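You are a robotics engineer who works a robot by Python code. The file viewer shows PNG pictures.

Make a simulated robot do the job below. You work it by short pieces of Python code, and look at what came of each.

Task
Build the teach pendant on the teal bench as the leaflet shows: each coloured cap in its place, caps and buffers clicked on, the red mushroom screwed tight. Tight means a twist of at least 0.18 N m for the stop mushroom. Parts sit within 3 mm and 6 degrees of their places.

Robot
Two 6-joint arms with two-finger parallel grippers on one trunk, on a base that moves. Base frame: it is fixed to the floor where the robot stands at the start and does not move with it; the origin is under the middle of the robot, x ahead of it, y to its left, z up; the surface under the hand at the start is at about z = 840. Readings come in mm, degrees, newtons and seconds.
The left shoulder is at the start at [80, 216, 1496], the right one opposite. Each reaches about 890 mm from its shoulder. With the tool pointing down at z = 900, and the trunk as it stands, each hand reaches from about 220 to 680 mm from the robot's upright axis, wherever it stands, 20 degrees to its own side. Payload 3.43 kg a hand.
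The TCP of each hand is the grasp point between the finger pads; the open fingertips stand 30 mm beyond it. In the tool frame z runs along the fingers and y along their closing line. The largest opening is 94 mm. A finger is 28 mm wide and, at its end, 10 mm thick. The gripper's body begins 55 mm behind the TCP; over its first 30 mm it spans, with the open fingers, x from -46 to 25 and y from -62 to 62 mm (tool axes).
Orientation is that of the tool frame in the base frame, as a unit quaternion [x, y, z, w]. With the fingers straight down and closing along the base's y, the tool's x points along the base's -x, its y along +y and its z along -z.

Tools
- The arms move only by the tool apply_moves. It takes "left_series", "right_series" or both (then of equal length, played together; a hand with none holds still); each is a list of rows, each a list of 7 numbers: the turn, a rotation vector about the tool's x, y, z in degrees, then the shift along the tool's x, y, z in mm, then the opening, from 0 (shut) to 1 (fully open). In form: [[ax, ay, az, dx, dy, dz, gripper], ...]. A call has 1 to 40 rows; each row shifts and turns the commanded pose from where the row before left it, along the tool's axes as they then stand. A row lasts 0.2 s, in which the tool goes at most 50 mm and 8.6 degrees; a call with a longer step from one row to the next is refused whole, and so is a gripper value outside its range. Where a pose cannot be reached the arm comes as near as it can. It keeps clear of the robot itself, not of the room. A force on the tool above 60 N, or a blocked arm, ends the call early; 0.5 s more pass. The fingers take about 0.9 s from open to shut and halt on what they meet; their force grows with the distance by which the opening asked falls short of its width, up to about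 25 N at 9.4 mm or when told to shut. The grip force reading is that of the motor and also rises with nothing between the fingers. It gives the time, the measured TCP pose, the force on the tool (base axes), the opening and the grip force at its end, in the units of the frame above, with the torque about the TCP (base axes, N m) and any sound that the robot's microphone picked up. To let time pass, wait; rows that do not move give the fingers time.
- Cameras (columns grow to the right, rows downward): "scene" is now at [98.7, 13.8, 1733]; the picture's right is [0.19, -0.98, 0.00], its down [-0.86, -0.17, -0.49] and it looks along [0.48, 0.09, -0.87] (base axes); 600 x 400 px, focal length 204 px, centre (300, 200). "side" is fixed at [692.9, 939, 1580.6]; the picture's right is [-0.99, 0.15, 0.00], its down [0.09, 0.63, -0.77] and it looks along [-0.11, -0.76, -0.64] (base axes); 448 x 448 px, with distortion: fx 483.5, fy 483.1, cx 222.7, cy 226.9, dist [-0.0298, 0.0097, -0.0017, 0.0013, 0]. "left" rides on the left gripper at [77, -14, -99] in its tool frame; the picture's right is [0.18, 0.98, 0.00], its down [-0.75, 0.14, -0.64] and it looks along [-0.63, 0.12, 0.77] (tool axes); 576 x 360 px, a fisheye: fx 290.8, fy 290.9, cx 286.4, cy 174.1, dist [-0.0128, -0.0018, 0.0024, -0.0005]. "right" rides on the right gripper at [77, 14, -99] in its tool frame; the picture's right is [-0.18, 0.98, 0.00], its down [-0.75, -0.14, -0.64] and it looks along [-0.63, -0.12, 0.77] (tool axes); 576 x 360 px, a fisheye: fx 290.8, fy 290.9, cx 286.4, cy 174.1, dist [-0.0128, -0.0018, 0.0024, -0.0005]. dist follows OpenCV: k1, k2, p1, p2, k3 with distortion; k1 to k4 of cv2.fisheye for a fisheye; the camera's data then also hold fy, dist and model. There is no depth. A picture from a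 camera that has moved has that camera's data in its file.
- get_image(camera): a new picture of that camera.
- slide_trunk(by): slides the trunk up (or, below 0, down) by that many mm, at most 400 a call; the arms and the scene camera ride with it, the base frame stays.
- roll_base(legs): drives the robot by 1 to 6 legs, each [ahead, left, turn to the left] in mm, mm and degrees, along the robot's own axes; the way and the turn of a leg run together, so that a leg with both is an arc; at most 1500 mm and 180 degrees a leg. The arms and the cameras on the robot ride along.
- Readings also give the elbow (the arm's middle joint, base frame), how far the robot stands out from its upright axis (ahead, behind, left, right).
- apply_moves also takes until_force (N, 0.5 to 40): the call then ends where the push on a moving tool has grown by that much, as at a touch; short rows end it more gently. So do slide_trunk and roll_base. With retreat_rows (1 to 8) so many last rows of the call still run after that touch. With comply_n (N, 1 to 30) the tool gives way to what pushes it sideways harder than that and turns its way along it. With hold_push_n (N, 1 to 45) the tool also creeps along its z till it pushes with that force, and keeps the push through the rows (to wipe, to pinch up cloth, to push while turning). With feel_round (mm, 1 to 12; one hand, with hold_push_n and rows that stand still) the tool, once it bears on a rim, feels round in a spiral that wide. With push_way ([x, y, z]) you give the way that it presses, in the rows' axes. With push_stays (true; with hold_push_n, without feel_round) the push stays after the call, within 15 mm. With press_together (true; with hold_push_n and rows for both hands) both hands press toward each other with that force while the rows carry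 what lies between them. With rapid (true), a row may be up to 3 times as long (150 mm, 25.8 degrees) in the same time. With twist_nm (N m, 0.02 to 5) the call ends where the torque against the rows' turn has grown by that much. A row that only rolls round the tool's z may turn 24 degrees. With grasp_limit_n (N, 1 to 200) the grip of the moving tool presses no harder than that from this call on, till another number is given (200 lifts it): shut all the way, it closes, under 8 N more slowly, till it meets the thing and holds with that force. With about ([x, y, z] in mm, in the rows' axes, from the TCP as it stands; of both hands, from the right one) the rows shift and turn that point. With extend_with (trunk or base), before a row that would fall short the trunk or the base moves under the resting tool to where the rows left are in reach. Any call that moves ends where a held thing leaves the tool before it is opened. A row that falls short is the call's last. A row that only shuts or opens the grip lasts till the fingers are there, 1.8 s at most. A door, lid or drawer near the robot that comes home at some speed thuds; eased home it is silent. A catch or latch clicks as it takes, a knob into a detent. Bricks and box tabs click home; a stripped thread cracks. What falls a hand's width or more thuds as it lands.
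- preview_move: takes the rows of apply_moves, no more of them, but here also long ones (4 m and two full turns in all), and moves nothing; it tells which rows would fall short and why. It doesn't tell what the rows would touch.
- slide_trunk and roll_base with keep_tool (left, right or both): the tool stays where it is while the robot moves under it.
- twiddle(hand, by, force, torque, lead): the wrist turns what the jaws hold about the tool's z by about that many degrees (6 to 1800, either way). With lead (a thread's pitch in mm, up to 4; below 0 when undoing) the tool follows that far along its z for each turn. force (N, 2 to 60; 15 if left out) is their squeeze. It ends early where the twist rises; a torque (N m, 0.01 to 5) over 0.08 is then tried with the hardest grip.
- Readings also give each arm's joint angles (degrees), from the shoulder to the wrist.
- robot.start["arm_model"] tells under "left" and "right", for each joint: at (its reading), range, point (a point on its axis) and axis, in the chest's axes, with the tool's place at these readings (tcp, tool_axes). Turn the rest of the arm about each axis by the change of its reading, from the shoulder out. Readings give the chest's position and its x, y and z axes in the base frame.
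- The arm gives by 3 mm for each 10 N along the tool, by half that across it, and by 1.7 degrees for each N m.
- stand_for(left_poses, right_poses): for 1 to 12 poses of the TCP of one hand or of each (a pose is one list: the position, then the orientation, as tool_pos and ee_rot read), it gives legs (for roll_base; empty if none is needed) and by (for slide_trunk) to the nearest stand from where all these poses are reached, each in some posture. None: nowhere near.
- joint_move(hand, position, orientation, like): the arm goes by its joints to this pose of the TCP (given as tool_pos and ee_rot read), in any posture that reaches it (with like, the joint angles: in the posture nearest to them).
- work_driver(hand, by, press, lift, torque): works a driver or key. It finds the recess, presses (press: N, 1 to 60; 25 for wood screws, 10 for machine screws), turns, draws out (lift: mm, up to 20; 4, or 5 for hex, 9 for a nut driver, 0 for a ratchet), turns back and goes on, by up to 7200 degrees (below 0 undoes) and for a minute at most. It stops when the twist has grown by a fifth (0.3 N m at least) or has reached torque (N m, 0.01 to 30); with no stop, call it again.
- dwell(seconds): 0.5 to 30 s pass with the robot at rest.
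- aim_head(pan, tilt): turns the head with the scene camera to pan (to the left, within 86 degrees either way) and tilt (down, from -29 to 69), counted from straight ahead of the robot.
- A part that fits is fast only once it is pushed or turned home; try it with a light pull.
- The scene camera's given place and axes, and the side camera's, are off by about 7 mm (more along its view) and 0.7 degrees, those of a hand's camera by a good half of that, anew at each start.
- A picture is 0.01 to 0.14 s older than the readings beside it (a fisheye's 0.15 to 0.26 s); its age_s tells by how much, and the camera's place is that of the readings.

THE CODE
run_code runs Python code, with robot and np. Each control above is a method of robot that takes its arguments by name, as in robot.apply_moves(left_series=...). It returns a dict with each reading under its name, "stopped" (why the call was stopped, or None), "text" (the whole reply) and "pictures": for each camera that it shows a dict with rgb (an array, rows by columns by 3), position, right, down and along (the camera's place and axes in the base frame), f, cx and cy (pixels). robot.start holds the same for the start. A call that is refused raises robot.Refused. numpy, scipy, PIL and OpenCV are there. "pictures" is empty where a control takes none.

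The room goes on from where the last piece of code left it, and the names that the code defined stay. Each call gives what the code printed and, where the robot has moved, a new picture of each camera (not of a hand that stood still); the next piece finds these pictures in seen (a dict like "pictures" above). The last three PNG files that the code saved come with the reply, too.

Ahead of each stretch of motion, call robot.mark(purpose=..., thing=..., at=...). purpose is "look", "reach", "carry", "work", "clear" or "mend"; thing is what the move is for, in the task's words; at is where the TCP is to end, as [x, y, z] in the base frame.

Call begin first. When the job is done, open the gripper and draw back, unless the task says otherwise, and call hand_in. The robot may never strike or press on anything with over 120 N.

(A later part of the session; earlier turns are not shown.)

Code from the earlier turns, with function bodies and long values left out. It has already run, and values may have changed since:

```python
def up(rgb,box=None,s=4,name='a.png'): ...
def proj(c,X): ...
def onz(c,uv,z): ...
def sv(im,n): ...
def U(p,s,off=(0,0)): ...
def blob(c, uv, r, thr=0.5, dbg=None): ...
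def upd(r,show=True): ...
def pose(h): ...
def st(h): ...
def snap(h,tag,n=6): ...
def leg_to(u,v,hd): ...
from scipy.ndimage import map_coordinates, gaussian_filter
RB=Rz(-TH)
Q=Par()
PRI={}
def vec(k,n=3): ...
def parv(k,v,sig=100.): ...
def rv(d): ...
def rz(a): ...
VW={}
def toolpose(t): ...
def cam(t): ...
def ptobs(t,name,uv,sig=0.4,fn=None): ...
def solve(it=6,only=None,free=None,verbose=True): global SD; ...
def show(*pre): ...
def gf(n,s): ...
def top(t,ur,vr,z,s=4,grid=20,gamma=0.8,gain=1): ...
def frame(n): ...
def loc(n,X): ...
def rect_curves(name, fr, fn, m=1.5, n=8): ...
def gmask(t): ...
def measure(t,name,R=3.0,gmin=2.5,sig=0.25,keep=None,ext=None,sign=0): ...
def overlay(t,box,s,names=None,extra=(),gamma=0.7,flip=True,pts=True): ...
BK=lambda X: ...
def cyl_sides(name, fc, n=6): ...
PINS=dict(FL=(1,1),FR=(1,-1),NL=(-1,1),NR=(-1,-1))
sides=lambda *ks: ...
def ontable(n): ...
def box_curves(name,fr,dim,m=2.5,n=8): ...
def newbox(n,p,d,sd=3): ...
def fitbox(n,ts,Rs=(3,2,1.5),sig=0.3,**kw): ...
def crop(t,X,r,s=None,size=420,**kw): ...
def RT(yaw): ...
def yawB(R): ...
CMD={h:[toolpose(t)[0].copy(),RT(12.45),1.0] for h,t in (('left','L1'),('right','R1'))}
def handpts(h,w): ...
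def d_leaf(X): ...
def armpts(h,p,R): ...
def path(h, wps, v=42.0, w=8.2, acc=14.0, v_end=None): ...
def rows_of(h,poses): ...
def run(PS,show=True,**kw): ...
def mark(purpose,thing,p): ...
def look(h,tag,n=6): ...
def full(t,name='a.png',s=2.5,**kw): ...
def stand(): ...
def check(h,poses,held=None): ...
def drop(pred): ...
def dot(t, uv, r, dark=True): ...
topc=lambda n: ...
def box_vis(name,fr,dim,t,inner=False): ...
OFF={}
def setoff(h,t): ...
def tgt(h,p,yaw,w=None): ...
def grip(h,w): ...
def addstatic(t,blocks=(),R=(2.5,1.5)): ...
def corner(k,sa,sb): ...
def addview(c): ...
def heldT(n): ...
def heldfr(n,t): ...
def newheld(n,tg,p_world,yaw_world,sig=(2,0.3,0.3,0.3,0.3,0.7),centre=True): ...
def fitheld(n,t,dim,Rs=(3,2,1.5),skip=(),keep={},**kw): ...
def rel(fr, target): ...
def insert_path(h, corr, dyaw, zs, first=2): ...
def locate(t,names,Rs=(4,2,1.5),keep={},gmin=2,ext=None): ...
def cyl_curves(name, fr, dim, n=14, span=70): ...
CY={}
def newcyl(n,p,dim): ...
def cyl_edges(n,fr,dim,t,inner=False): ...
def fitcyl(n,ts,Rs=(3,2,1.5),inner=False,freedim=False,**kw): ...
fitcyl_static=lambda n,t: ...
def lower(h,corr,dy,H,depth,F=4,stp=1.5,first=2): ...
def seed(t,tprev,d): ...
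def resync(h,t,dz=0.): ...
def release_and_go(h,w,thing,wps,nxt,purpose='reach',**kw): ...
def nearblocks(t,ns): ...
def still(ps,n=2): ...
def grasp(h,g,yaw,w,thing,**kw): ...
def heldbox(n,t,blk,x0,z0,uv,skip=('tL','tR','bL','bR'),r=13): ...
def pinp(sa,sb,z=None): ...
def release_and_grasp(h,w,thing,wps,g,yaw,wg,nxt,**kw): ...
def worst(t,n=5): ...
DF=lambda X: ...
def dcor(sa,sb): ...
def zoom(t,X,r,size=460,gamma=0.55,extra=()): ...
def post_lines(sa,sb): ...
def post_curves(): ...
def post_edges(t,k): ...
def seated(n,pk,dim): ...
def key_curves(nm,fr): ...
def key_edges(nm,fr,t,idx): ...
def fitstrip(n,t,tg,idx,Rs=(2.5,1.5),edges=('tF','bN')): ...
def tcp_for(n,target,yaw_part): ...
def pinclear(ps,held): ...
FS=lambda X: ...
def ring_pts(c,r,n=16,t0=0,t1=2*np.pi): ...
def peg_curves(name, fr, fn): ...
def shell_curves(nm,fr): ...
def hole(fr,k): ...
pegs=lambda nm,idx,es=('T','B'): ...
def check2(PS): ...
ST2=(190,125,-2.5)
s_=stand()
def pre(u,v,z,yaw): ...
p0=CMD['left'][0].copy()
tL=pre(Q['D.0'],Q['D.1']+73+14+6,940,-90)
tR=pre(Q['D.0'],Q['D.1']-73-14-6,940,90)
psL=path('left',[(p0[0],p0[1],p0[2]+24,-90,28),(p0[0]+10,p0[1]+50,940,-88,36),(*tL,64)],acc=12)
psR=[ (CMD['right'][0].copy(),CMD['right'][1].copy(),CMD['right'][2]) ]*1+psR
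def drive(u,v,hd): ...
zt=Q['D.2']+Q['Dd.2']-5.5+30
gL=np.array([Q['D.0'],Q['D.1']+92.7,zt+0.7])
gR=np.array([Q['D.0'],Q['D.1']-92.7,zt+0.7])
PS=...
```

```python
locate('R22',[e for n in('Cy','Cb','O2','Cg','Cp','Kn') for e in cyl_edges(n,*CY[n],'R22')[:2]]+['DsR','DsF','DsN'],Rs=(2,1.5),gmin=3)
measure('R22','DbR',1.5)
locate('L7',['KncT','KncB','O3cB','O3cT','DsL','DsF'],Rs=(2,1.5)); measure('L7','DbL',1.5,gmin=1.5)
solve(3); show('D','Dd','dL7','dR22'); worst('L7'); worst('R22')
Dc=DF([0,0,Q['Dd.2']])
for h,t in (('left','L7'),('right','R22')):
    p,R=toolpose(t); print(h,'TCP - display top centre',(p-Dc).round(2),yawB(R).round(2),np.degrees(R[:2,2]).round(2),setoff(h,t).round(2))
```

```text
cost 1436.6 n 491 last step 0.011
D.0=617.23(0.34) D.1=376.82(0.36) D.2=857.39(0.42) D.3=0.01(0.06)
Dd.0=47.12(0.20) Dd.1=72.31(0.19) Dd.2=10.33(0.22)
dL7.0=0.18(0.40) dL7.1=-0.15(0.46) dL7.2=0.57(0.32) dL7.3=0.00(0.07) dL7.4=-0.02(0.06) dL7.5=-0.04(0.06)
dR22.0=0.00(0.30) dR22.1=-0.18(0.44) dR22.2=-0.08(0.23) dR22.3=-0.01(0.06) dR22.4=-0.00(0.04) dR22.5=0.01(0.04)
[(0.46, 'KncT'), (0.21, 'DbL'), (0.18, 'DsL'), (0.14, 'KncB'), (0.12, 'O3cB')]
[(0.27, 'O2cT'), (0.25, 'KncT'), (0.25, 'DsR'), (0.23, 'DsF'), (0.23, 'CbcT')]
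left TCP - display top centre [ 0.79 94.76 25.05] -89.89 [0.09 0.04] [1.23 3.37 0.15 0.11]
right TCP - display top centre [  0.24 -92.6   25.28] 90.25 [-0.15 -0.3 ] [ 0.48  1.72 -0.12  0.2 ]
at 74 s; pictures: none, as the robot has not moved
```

```python
def shift(h,d,dyaw=0,n=2):
    p,R,g=CMD[h]; return [(p+np.asarray(d,float)*(i+1)/n,rz(dyaw*(i+1)/n)@R,g) for i in range(n)]
mark('reach','display',Dc+[0,86.5,24])
r=run({'left':shift('left',(-0.7,-7.2,-0.9),-0.1),'right':shift('right',(-0.2,5.0,-1.1),-0.2)},show=False)
mark('work','display',Dc+[0,86,24])
PS={h:[grip(h,CMD[h][2]*94)]*6 for h in ('left','right')}
r=run(PS,hold_push_n=10,press_together=True)
look('left','L8'); look('right','R23')
for t in ('L8','R23'): pass
locate('R23',[e for n in('Cy','Cb','O2','Cg','Cp','Kn') for e in cyl_edges(n,*CY[n],'R23')[:2]],Rs=(4,2,1.5),gmin=3)
locate('L8',['KncT','KncB','O3cB','O3cT'],Rs=(4,2,1.5))
for h,t in (('left','L8'),('right','R23')):
    p,R=toolpose(t); print(h,(p-Dc).round(2),yawB(R).round(2),np.degrees(R[:2,2]).round(2))
sv(overlay('L8',(150,80,420,240),5,names=sides('Ds')+['DtL','DbL']),'a.png'); sv(overlay('R23',(160,80,430,240),5,names=sides('Ds')+['DtR','DbR']),'b.png')
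```

```text
stopped: None | t 76.9
left uvz [617.6 462.3 892. ] yaw -90.17 zax [-0.03  0.57] F [ 0.  10.9 -0.6] T [ 0.28  0.03 -0.15] w 64.0 gf 0.1 q [22.1, 0.3, 0.0, 97.8, -0.5, -97.8, -109.7]
   meas-cmd [0. 0. 0.] chest z 1450.5
right uvz [616.2 289.4 892.3] yaw 90.0 zax [-0.32 -0.87] F [  0.1 -10.6   1. ] T [-0.2   0.01  0.11] w 72.4 gf 0.0 q [-49.5, 29.2, 0.0, 57.4, -0.4, -87.4, -42.8]
   meas-cmd [0. 0. 0.] chest z 1450.5
{'left_mean force': [-1.27, 8.48, -0.02], 'right_mean force': [1.83, -7.84, 1.56], "left joints allow a turn about the tool's z of": [60.0, -280.0], "right joints allow a turn about the tool's z of": [210.0, -130.0]}
left [ 0.44 85.24 24.37] -90.12 [0.02 0.59]
right [ -0.37 -88.62  23.94] 89.89 [-0.25 -0.84]
at 77 s; pictures: scene, right, left, side, a.png, b.png
```

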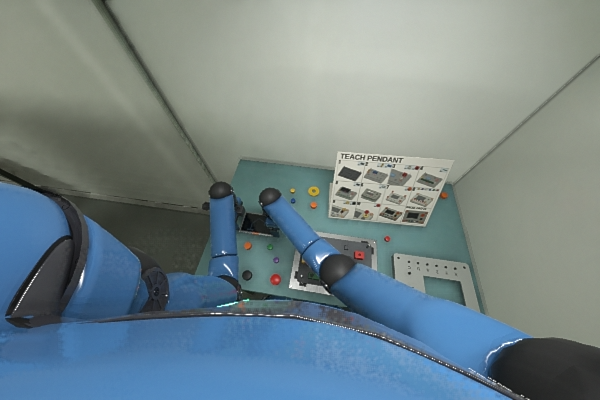

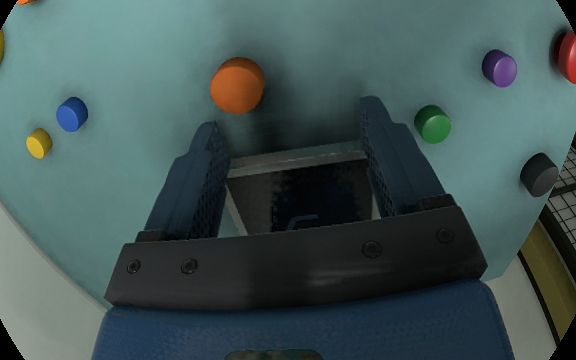

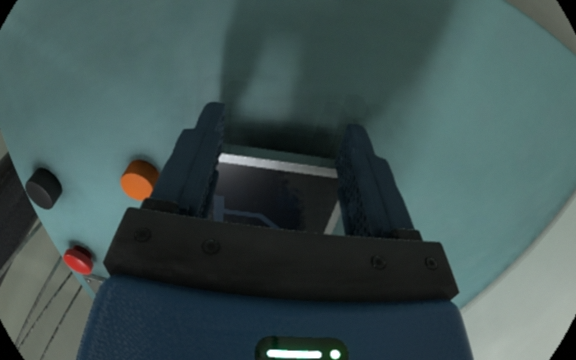

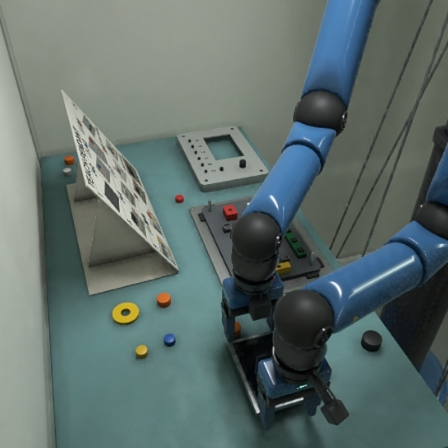

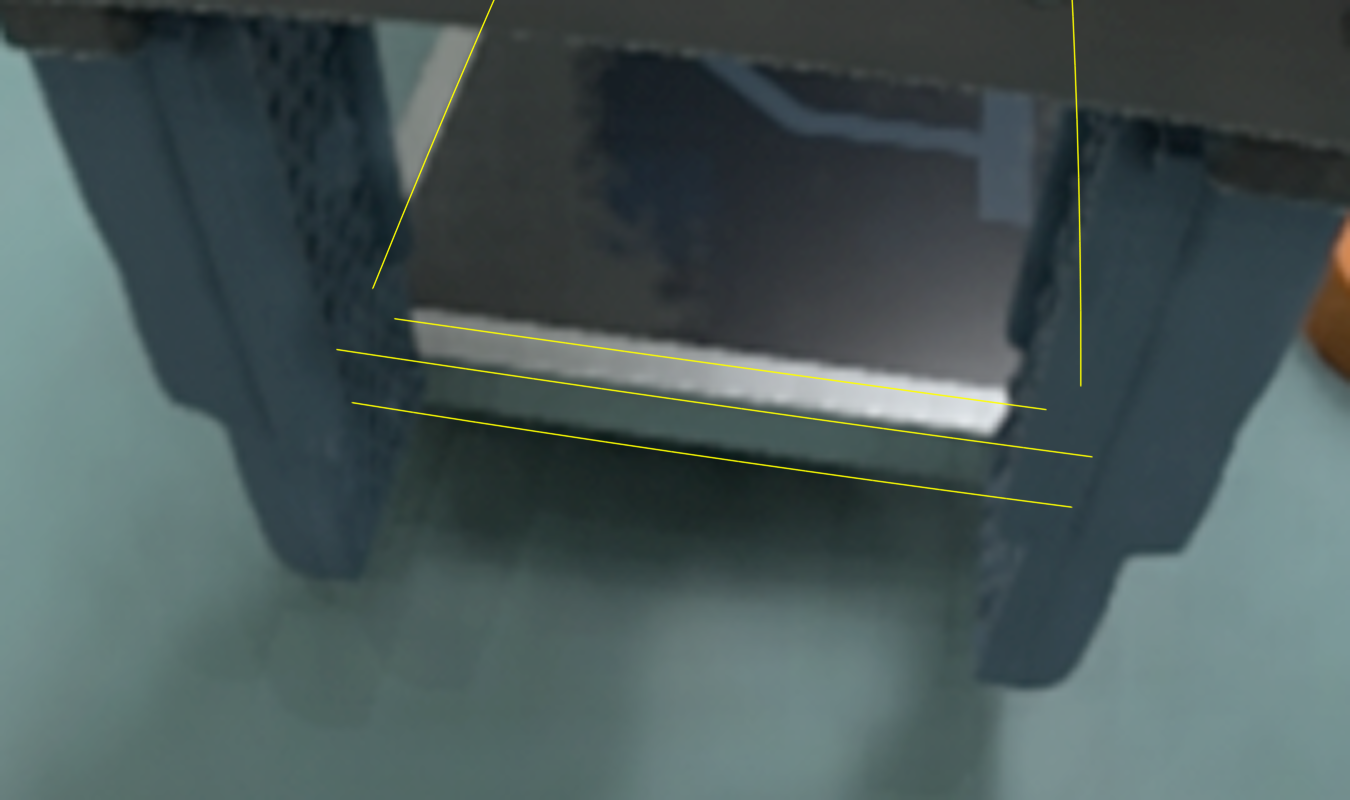

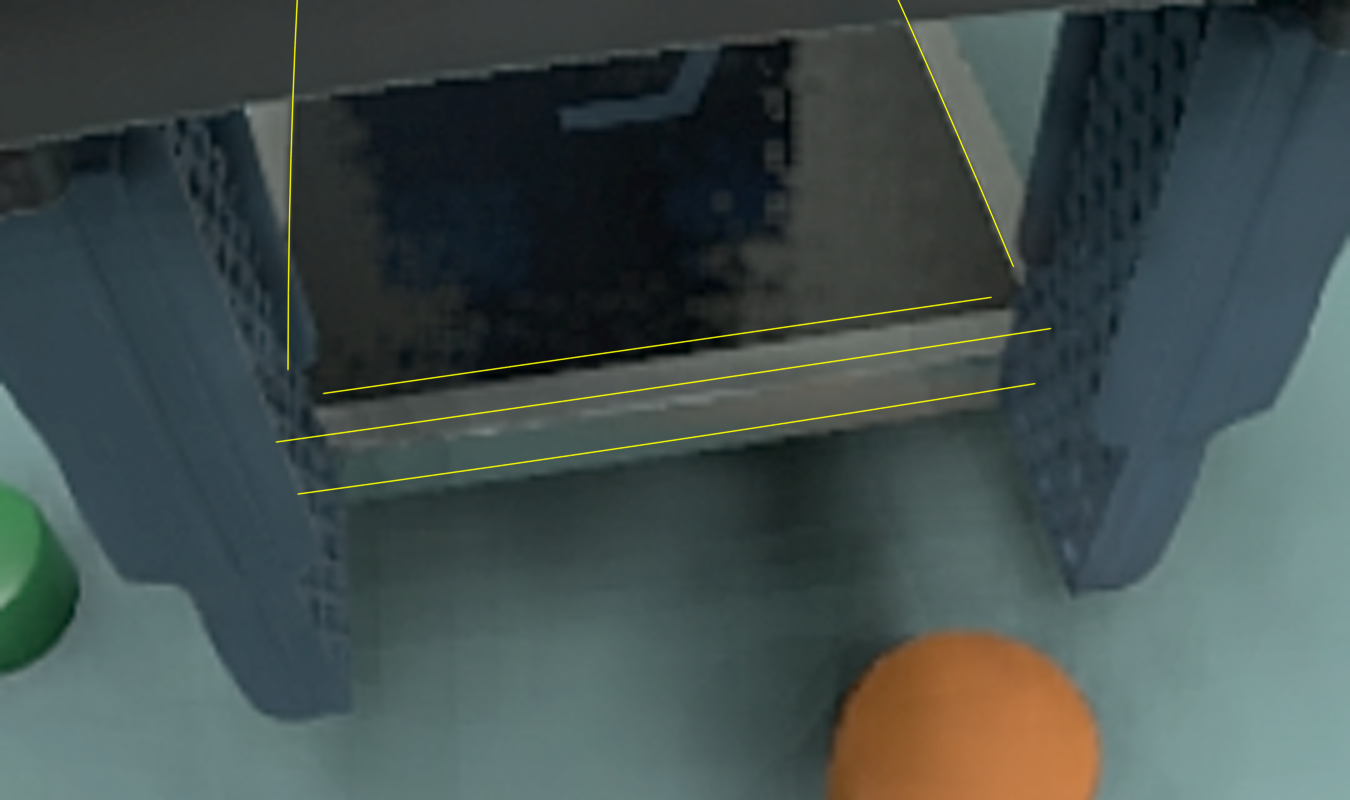

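```python
def both(ds):
    return {h:[(CMD[h][0]+np.asarray(d,float),CMD[h][1].copy(),CMD[h][2]) for d in ds] for h in ('left','right')}
resync('left','L8'); resync('right','R23')
mark('carry','display',CMD['left'][0]+[0,0,15])
r=run(both([(0,0,2),(0,0,6),(0,0,11),(0,0,15),(0,0,15),(0,0,15)]),hold_push_n=10,press_together=True)
look('left','L9'); look('right','R24')
a=np.hstack([VW[t]['rgb'][130:240,200:360] for t in('L8','L9')]); b=np.hstack([VW[t]['rgb'][130:240,215:375] for t in('R23','R24')])
up((255*(np.vstack([a,b])/255.)**.6).astype(np.uint8),None,4.5,'a.png')
```

```text
stopped: None | t 78.3
left uvz [618.2 462.8 908.3] yaw -90.01 zax [-0.03  0.57] F [ 1.4  9.5 -1.2] T [ 0.27  0.02 -0.12] w 64.0 gf 0.0 q [22.2, 0.4, 0.0, 100.4, -0.6, -100.5, -109.7]
   meas-cmd [0. 0. 0.] chest z 1450.4
right uvz [617.5 288.8 904.5] yaw 90.0 zax [-0.33 -1.03] F [  0.  -10.9  -0.8] T [-0.25 -0.02  0.17] w 72.4 gf 0.1 q [-49.6, 28.9, 0.0, 60.4, -0.5, -90.2, -42.8]
   meas-cmd [0. 0. 0.] chest z 1450.4
{'left_mean force': [-1.13, 9.85, -0.8], 'right_mean force': [1.05, -10.12, -0.92], "left joints allow a turn about the tool's z of": [60.0, -280.0], "right joints allow a turn about the tool's z of": [210.0, -130.0]}
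at 78 s; pictures: scene, right, left, side, a.png
```

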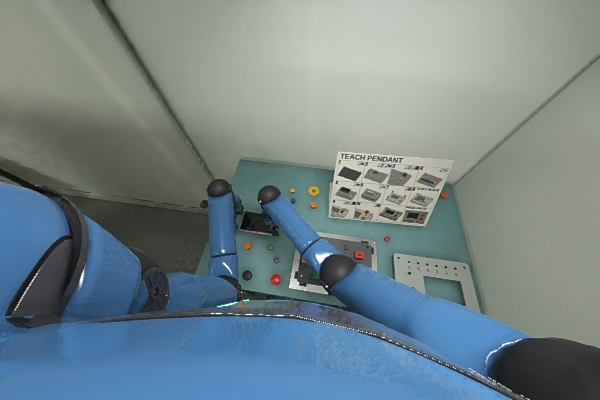

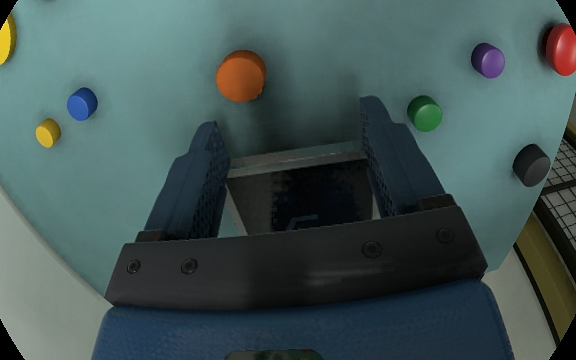

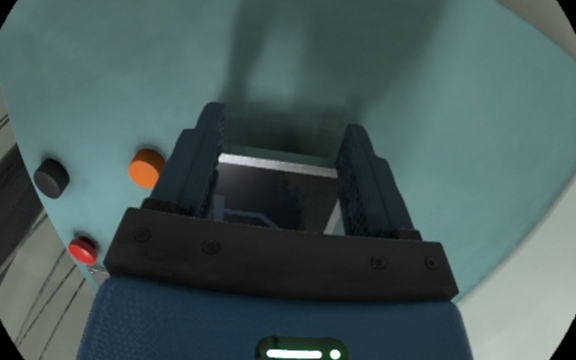

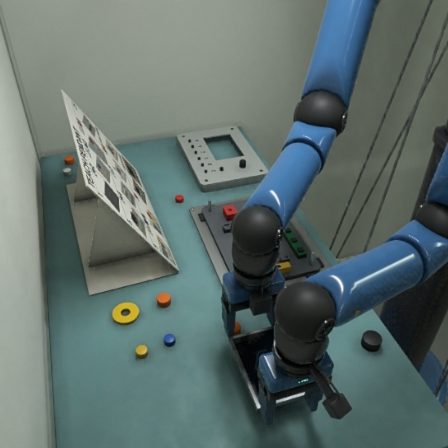

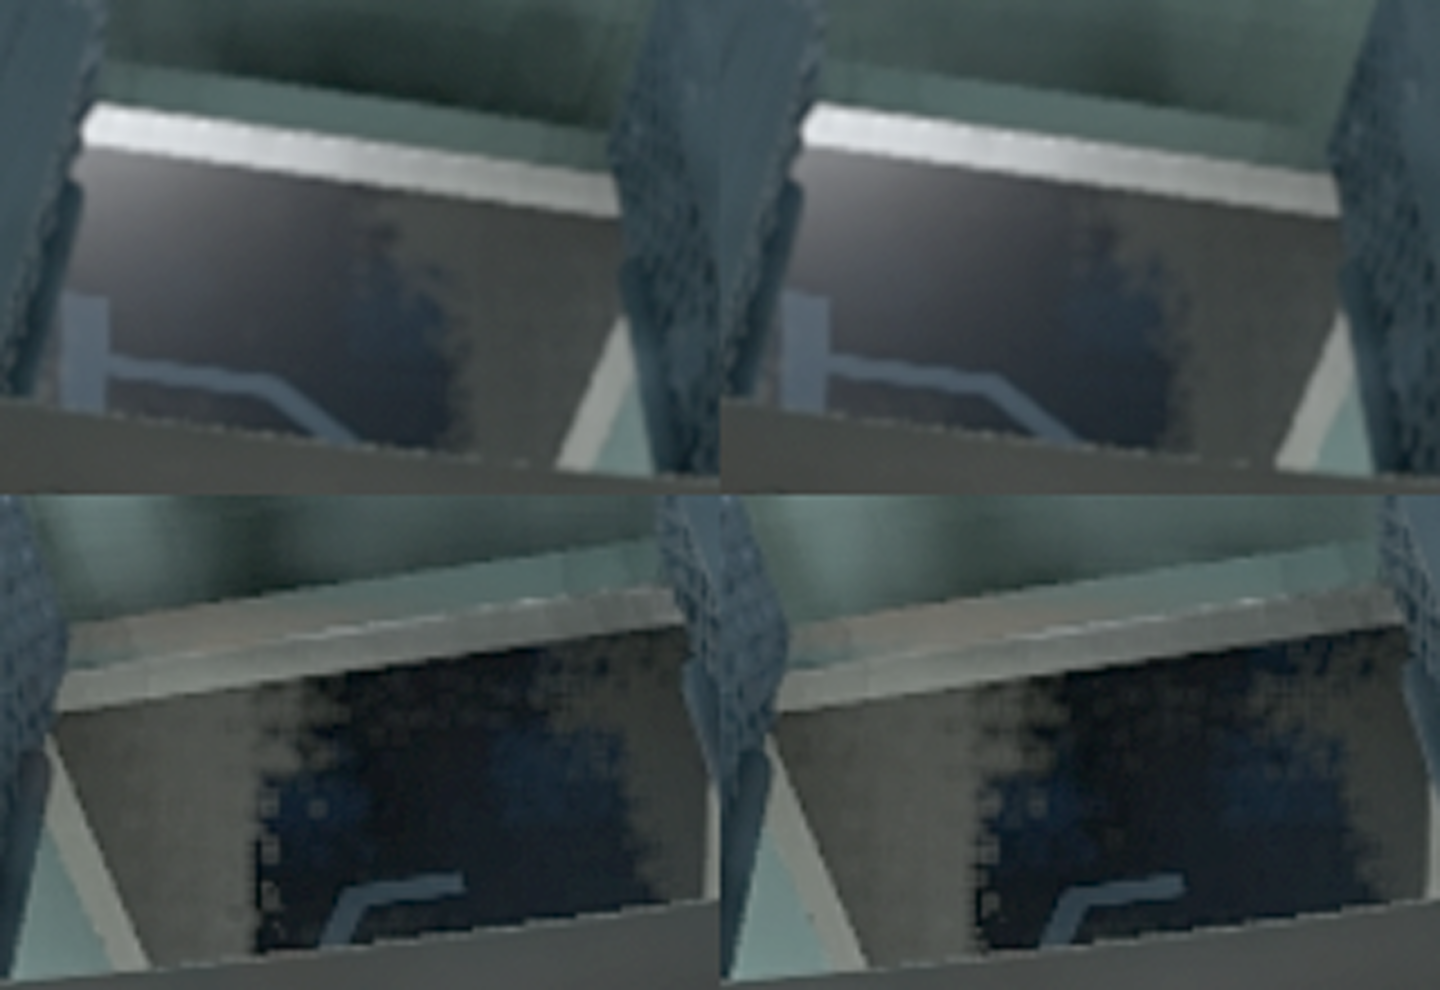

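```python
D0c=np.array([617.2,375.1,857.4+15]); Dt=BK([Q['dp.0'],Q['dp.1'],Q['dh.1']+6]); dd=Dt-D0c; print(dd)
p0=CMD['left'][0].copy(); y0=yawB(CMD['left'][1])
ps=path('left',[(*(p0+[-6,-14,22]),y0),(*(p0+[-50,-120,36]),y0),(*(p0+[dd[0],dd[1]+25,33]),y0),(*(p0+dd+[0,0,10]),y0),(*(p0+dd),y0)],v=27,acc=5)
ds=[p-p0 for p,R,g in ps]; ds+=[ds[-1]]*2; PS=both(ds)
heldD=np.array([[x,y,35.] for x in np.linspace(-160,14,12) for y in np.linspace(-48,48,7)])
print(len(ds),check('left',PS['left'])['arm'],check('right',PS['right'])['arm'],check2(PS),pinclear(PS['left'],heldD),pinclear(PS['right'],heldD))
mark('carry','display',p0+dd)
r=run(PS,hold_push_n=10,press_together=True)
look('left','L10'); look('right','R25')
full('L10','a.png',names=sides('out','jig')+['sYtF','sYtL','sYtN','sYtR','pinFL+','pinFL-']); full('R25','b.png',names=sides('out','jig')+['sWtF','sWtL','sWtN','sWtR','pinFR+','pinFR-','pinNR+','pinNR-'])
```

```text
[ -91.46760738 -307.64653842    8.18798577]
20 34 37 78 7.4 9.8
stopped: None | t 82.8
left uvz [527.9 126.9 915.2] yaw -90.01 zax [0. 0.] F [ 0.1 -0.1 -0.8] T [0.02 0.04 0.01] w 64.0 gf 0.1 q [-38.3, -4.7, 0.0, 107.3, 0.0, -102.5, -49.1]
   meas-cmd [0. 0. 0.] chest z 1450.4
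right uvz [525.6   9.8 916. ] yaw 89.58 zax [-0.19 -0.31] F [ 0.3 -0.6 -0.1] T [-0.   -0.02  0.02] w 72.4 gf 0.2 q [-23.6, -11.2, 0.0, 113.7, -0.2, -102.8, -68.6]
   meas-cmd [0. 0. 0.] chest z 1450.4
{'left_mean force': [0.2, -0.3, -0.07], 'right_mean force': [0.05, 0.01, 0.09], "left joints allow a turn about the tool's z of": [120.0, -220.0], "right joints allow a turn about the tool's z of": [240.0, -100.0]}
at 83 s; pictures: scene, right, left, side, a.png, b.png
```

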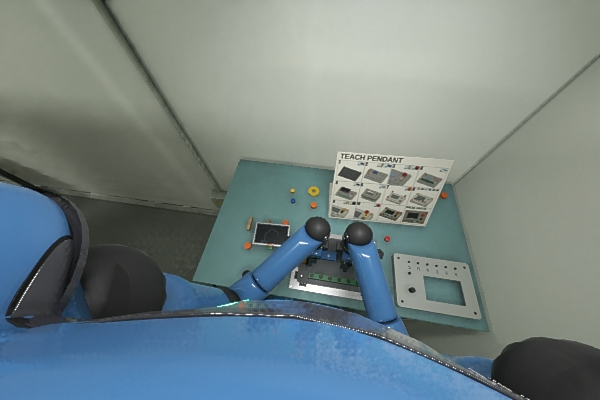

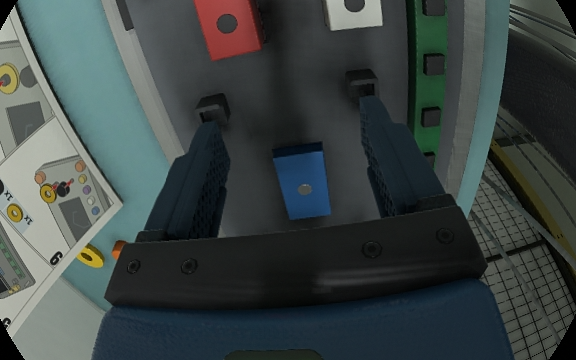

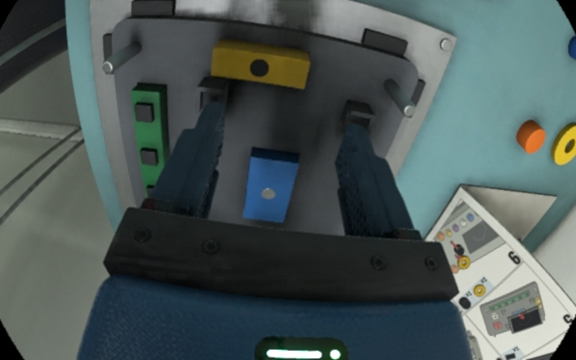

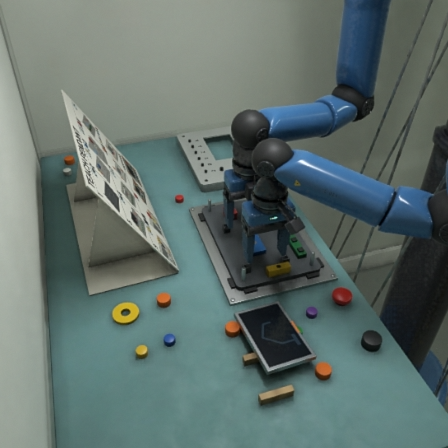

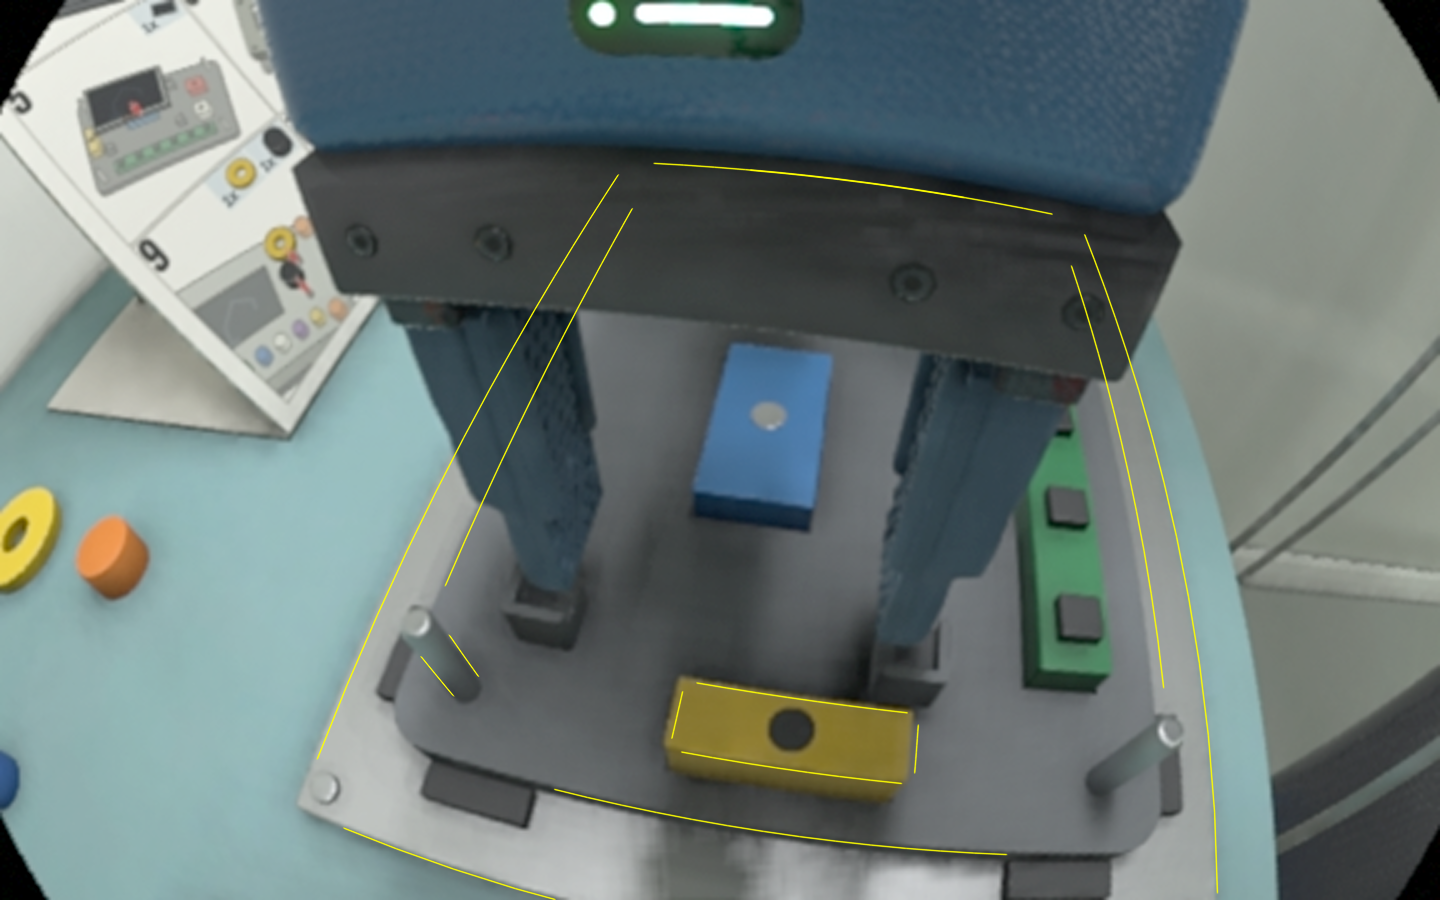

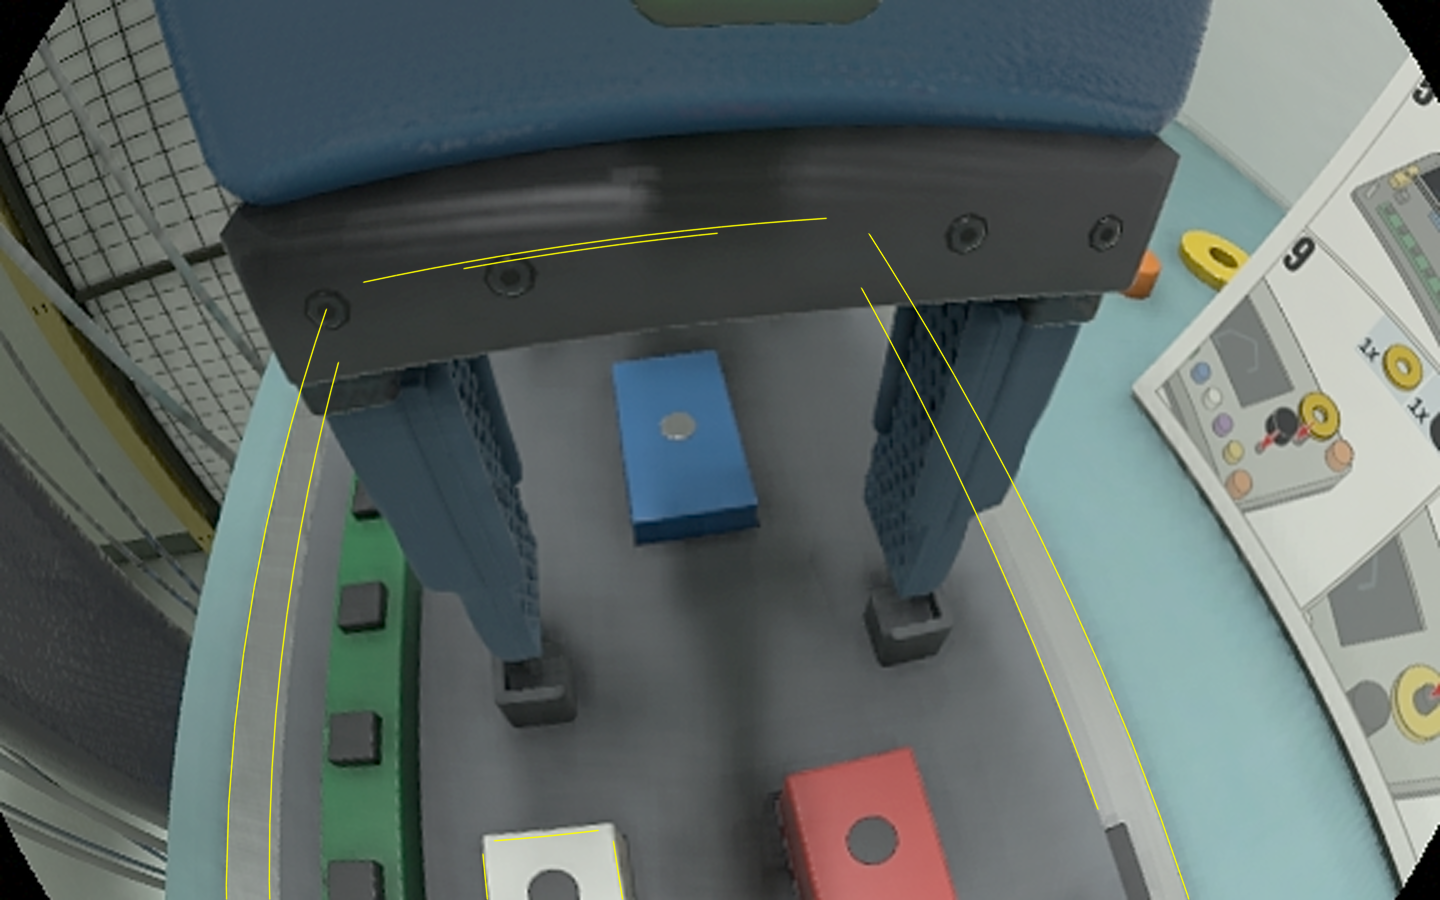

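```python
print(r['text'])
SD2=snap('side','SD2',10); SC3=addview(snap('scene','SC3',10))
SD2['f32']=gaussian_filter(SD2['rgb'].astype(np.float32),(0.5,0.5,0)); addview(SD2)
up((255*(SD2['rgb']/255.)**.75).astype(np.uint8),(200,280,390,420),7.5,'a.png')
up((255*(SC3['rgb']/255.)**.75).astype(np.uint8),(225,195,325,295),10,'b.png')
sv(np.hstack([top('SD2',(460,700),(200,470),840,2.7),top('SC3',(460,700),(200,470),840,2.7)]),'c.png')
```

```text
time_s: 82.8
left_tool_pos: [499.7, 212.3, 915.2]
left_ee_rot: [0.646, 0.763, 0.0, 0.0]
left_contact_force: [0.1, -0.1, -0.8]
left_mean force: [0.2, -0.3, -0.07]
left_wrist_torque: [0.01, 0.04, 0.01]
left_grip_width: 64.0
left_grip_force: 0.1
left_joint angles: [-38.3, -4.7, 0.0, 107.3, 0.0, -102.5, -49.1]
left_elbow: [222.4, 379.5, 1086.0]
right_tool_pos: [516.8, 96.4, 916.0]
right_ee_rot: [0.761, -0.649, 0.001, 0.003]
right_contact_force: [0.4, -0.5, -0.1]
right_mean force: [0.05, 0.01, 0.09]
right_wrist_torque: [0.0, -0.02, 0.02]
right_grip_width: 72.4
right_grip_force: 0.2
right_joint angles: [-23.6, -11.2, 0.0, 113.7, -0.2, -102.8, -68.6]
right_elbow: [242.1, -64.7, 1088.0]
left joints allow a turn about the tool's z of: [120.0, -220.0]
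right joints allow a turn about the tool's z of: [240.0, -100.0]
trunk travel left (down, up): [-783.0, 57.0]
robot x, y, heading: [167.3, 156.8, 6.9]
stands out: [392.0, 378.0, 332.0, 348.0]
chest position: [166.8, 158.3, 1450.4]
chest axes: [[0.9925, 0.1221, -0.0001], [-0.1221, 0.9925, 0.0], [0.0001, 0.0, 1.0]]
head pan, tilt: [11.2, 60.8]
at 83 s; pictures: a.png, b.png, c.png
```

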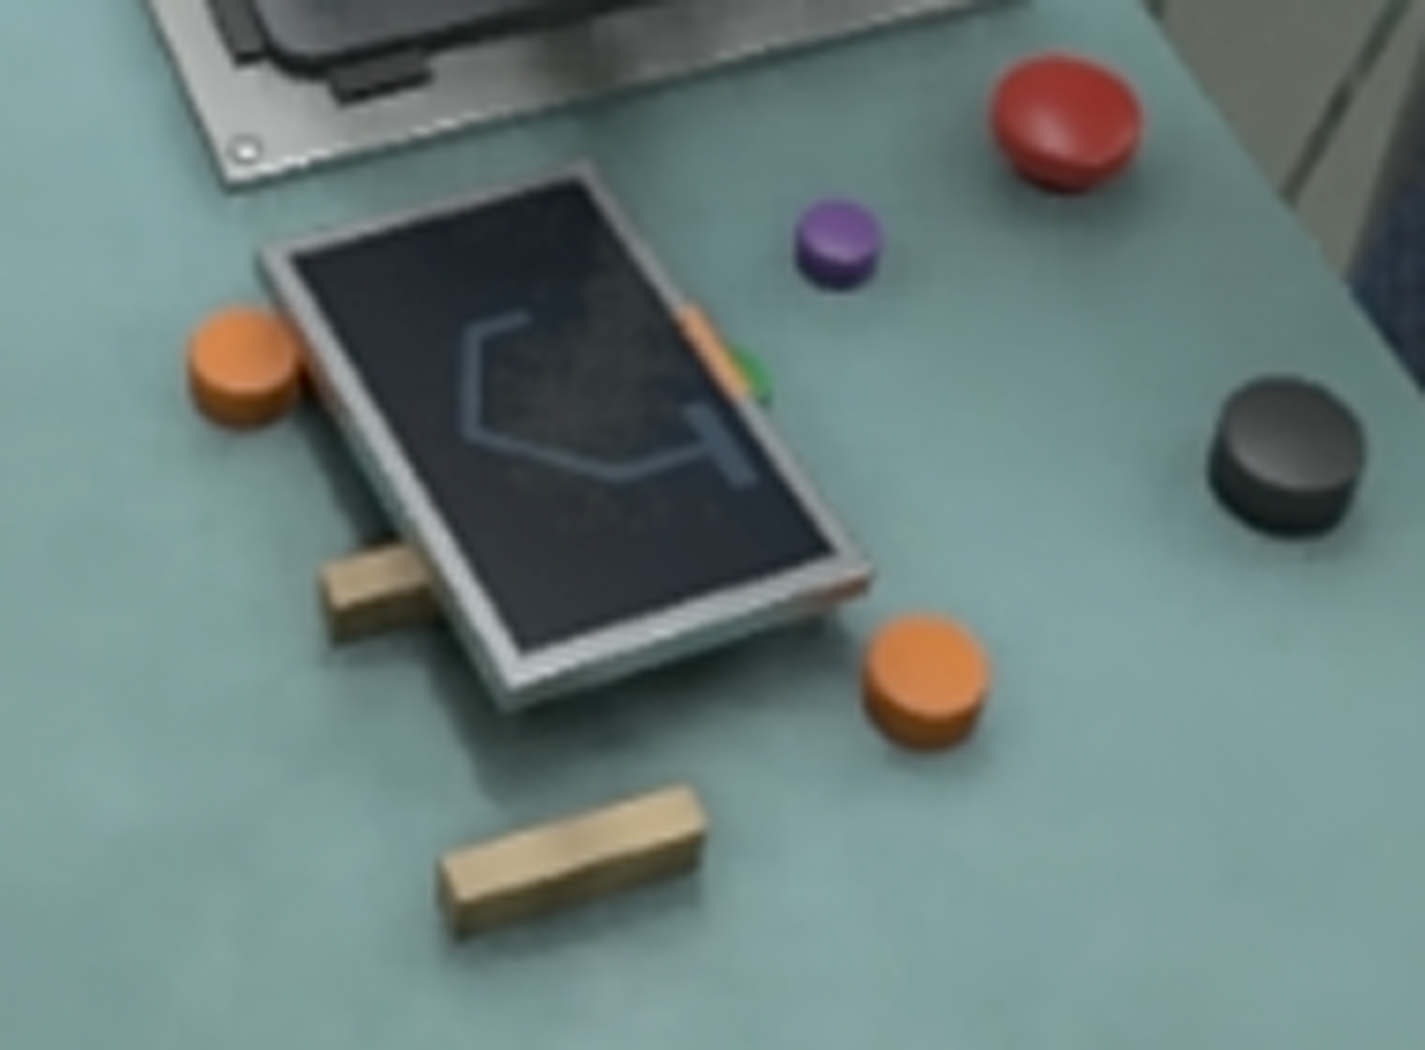

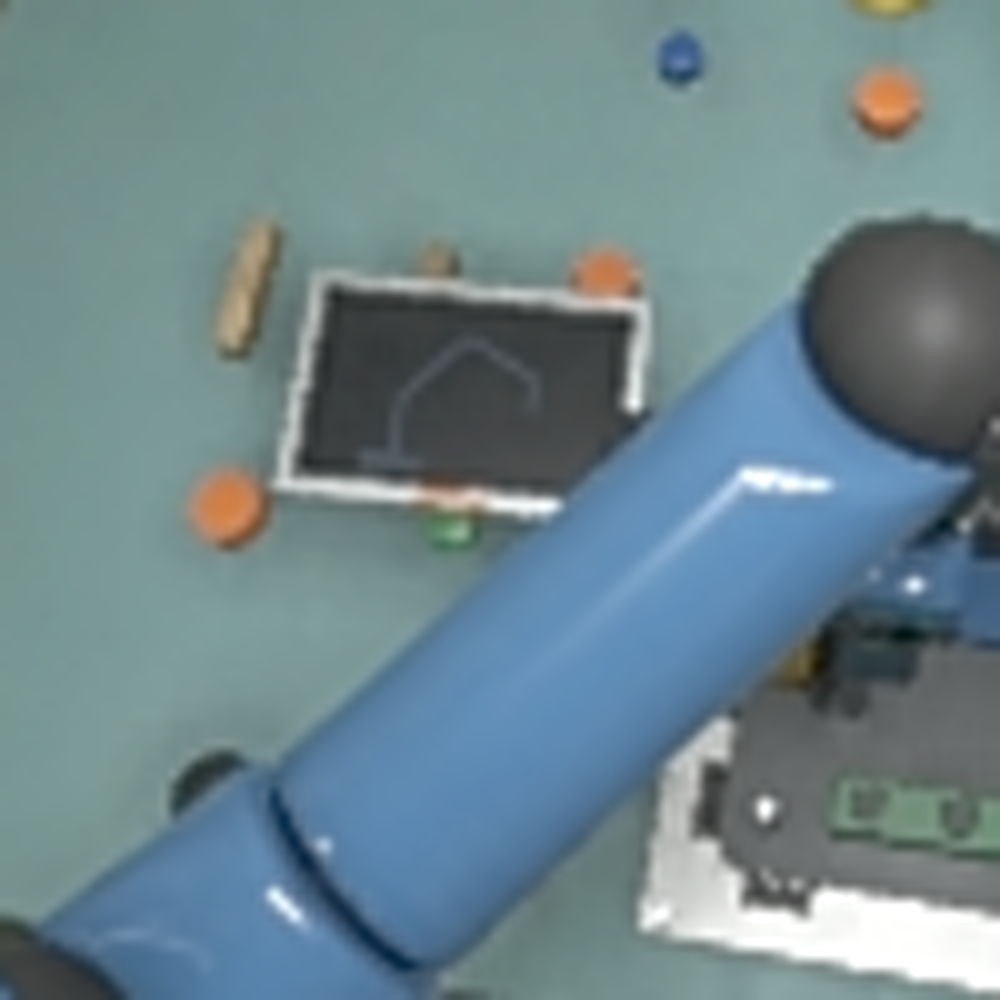

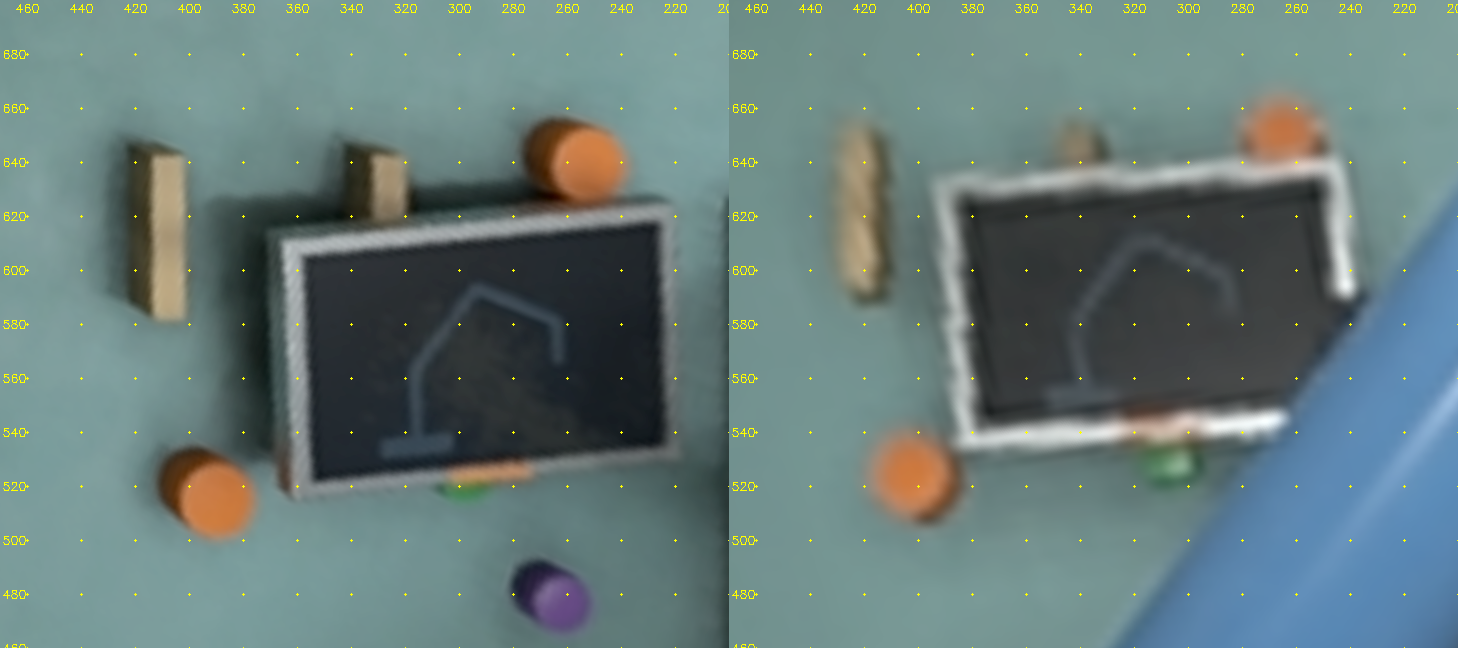

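```python
VW['SD2']['P0']=VW['SD']['P0']; VW['SD2']['R0']=VW['SD']['R0']
def frame6(n):
    def f(X):
        e=vec(n,6); return np.asarray(X,float)@(rz(e[3])@rv([e[4],e[5],0])).T+e[:3]
    return f
def disp_curves(nm,fr):
    box_curves(nm,fr,'Dd',m=4,n=12); rect_curves(nm+'s',fr,lambda:(0,0,*vec('Dsc',2),Q['Dd.2']),m=4,n=12)
parv('E',[577,305,852,4.5,9.5,0],[20,20,20,10,10,10]); EF=frame6('E'); disp_curves('E',EF)
H75=lambda p:U(p,7.5,(200,280)); H10=lambda p:U(p,10,(225,195))
scr=lambda fr,k:(lambda:fr([PINS[k][0]*Q['Dsc.0'],PINS[k][1]*Q['Dsc.1'],Q['Dd.2']]))
for t,k,uv in [('SD2','FR',H75((288,258))),('SD2','NR',H75((581,177))),('SD2','NL',H75((838,553))),('SD2','FL',H75((523,656))),('SC3','FL',H10((325,282))),('SC3','FR',H10((638,308))),('SC3','NL',H10((290,478)))]:
    ptobs(t,'Ec'+k,uv,0.4,scr(EF,k))
for t in ('SD2','SC3'):
    for n in ('O3','Cb','O1','Cy')+(('O2','Cp','Kn') if t=='SD2' else ()):
        c=cam(t); X=CY[n][0]([0,0,Q[CY[n][1]+'.1']/2]); rr=int((Q[CY[n][1]+'.0']+5)*c['f']/np.linalg.norm(X-c['position'])+2)
        if n=='Kn': continue
        uv=blob(c,proj(c,X),rr); print(t,n,(uv-proj(c,X)).round(2))
        if n!='O2': ptobs(t,n+'blob',uv,0.35,(lambda n:lambda:CY[n][0]([0,0,Q[CY[n][1]+'.1']/2]))(n))
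solve(6,only=lambda k:k[0] in('SD2','SC3'),free=lambda p:p.startswith('E.') or p.startswith('dSC3'))
for R in (2,1.3):
    for e in sides('Es'): measure('SD2',e,R,gmin=4)
    solve(4,only=lambda k:k[0] in('SD2','SC3'),free=lambda p:p.startswith('E.') or p.startswith('dSC3'))
show('E')
def corners(fr):
    for k,(sa,sb) in PINS.items(): print(k,'bottom',fr([sa*48,sb*73,0]).round(1),'top',fr([sa*48,sb*73,Q['Dd.2']]).round(1))
corners(EF)
def underz(fr,u,v):
    o=fr([0,0,0]); n=fr([0,0,1])-o; return o[2]-(n[0]*(u-o[0])+n[1]*(v-o[1]))/n[2]
print('under at riser',underz(EF,590,331),underz(EF,620,331),'at green cap',underz(EF,535,298),'table',Q['tz'])
for uv in [(438,862),(688,786),(707,820),(455,898),(320,570),(333,603)]: print(onz(cam('SD2'),H75(uv),857.4).round(1))
print('jig left edge v',BK([0,Q['jig.1']+Q['jig.3'],Q['jig.4']]))
sv(overlay('SD2',(200,280,350,400),9,names=sides('Es','Et')+['CgcT','CgcI','CgcB','O2cT','O2cB']),'a.png')
```

```text
SD2 O3 [ 0.06 -0.53]
SD2 Cb [-0.17 -0.23]
SD2 O1 [-0.11 -0.49]
SD2 Cy [-0.08 -0.58]
SD2 O2 [-0.32 -0.35]
SD2 Cp [ 0.16 -0.51]
SC3 O3 [-0.1  -0.17]
SC3 Cb [ 0.04 -0.13]
SC3 O1 [ 0.12 -0.2 ]
SC3 Cy [-0.01 -0.14]
cost 2.9 n 12 last step 0.004
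cost 5.0 n 12 last step 0.003
cost 4.9 n 12 last step 0.006
E.0=579.53(0.43) E.1=308.54(0.76) E.2=854.89(1.07) E.3=4.36(0.21) E.4=3.25(0.24) E.5=-3.50(0.41)
FL bottom [621.6 384.8 862. ] top [621.1 384.1 872.3]
FR bottom [633.  239.4 853.7] top [632.4 238.8 864. ]
NL bottom [526.1 377.6 856.1] top [525.5 377.  866.4]
NR bottom [537.4 232.3 847.8] top [536.8 231.7 858.1]
under at riser 856.8641538790633 858.5664898666499 at green cap 851.7204668467182 table 839.6375782073903
[647.9 412.5 857.4]
[587.8 411.7 857.4]
[587.2 420.9 857.4]
[647.4 421.8 857.4]
[647.2 332.4 857.4]
[647.3 342.  857.4]
jig left edge v [506.2502585  201.75728411 846.88137526]
at 83 s; pictures: a.png
```

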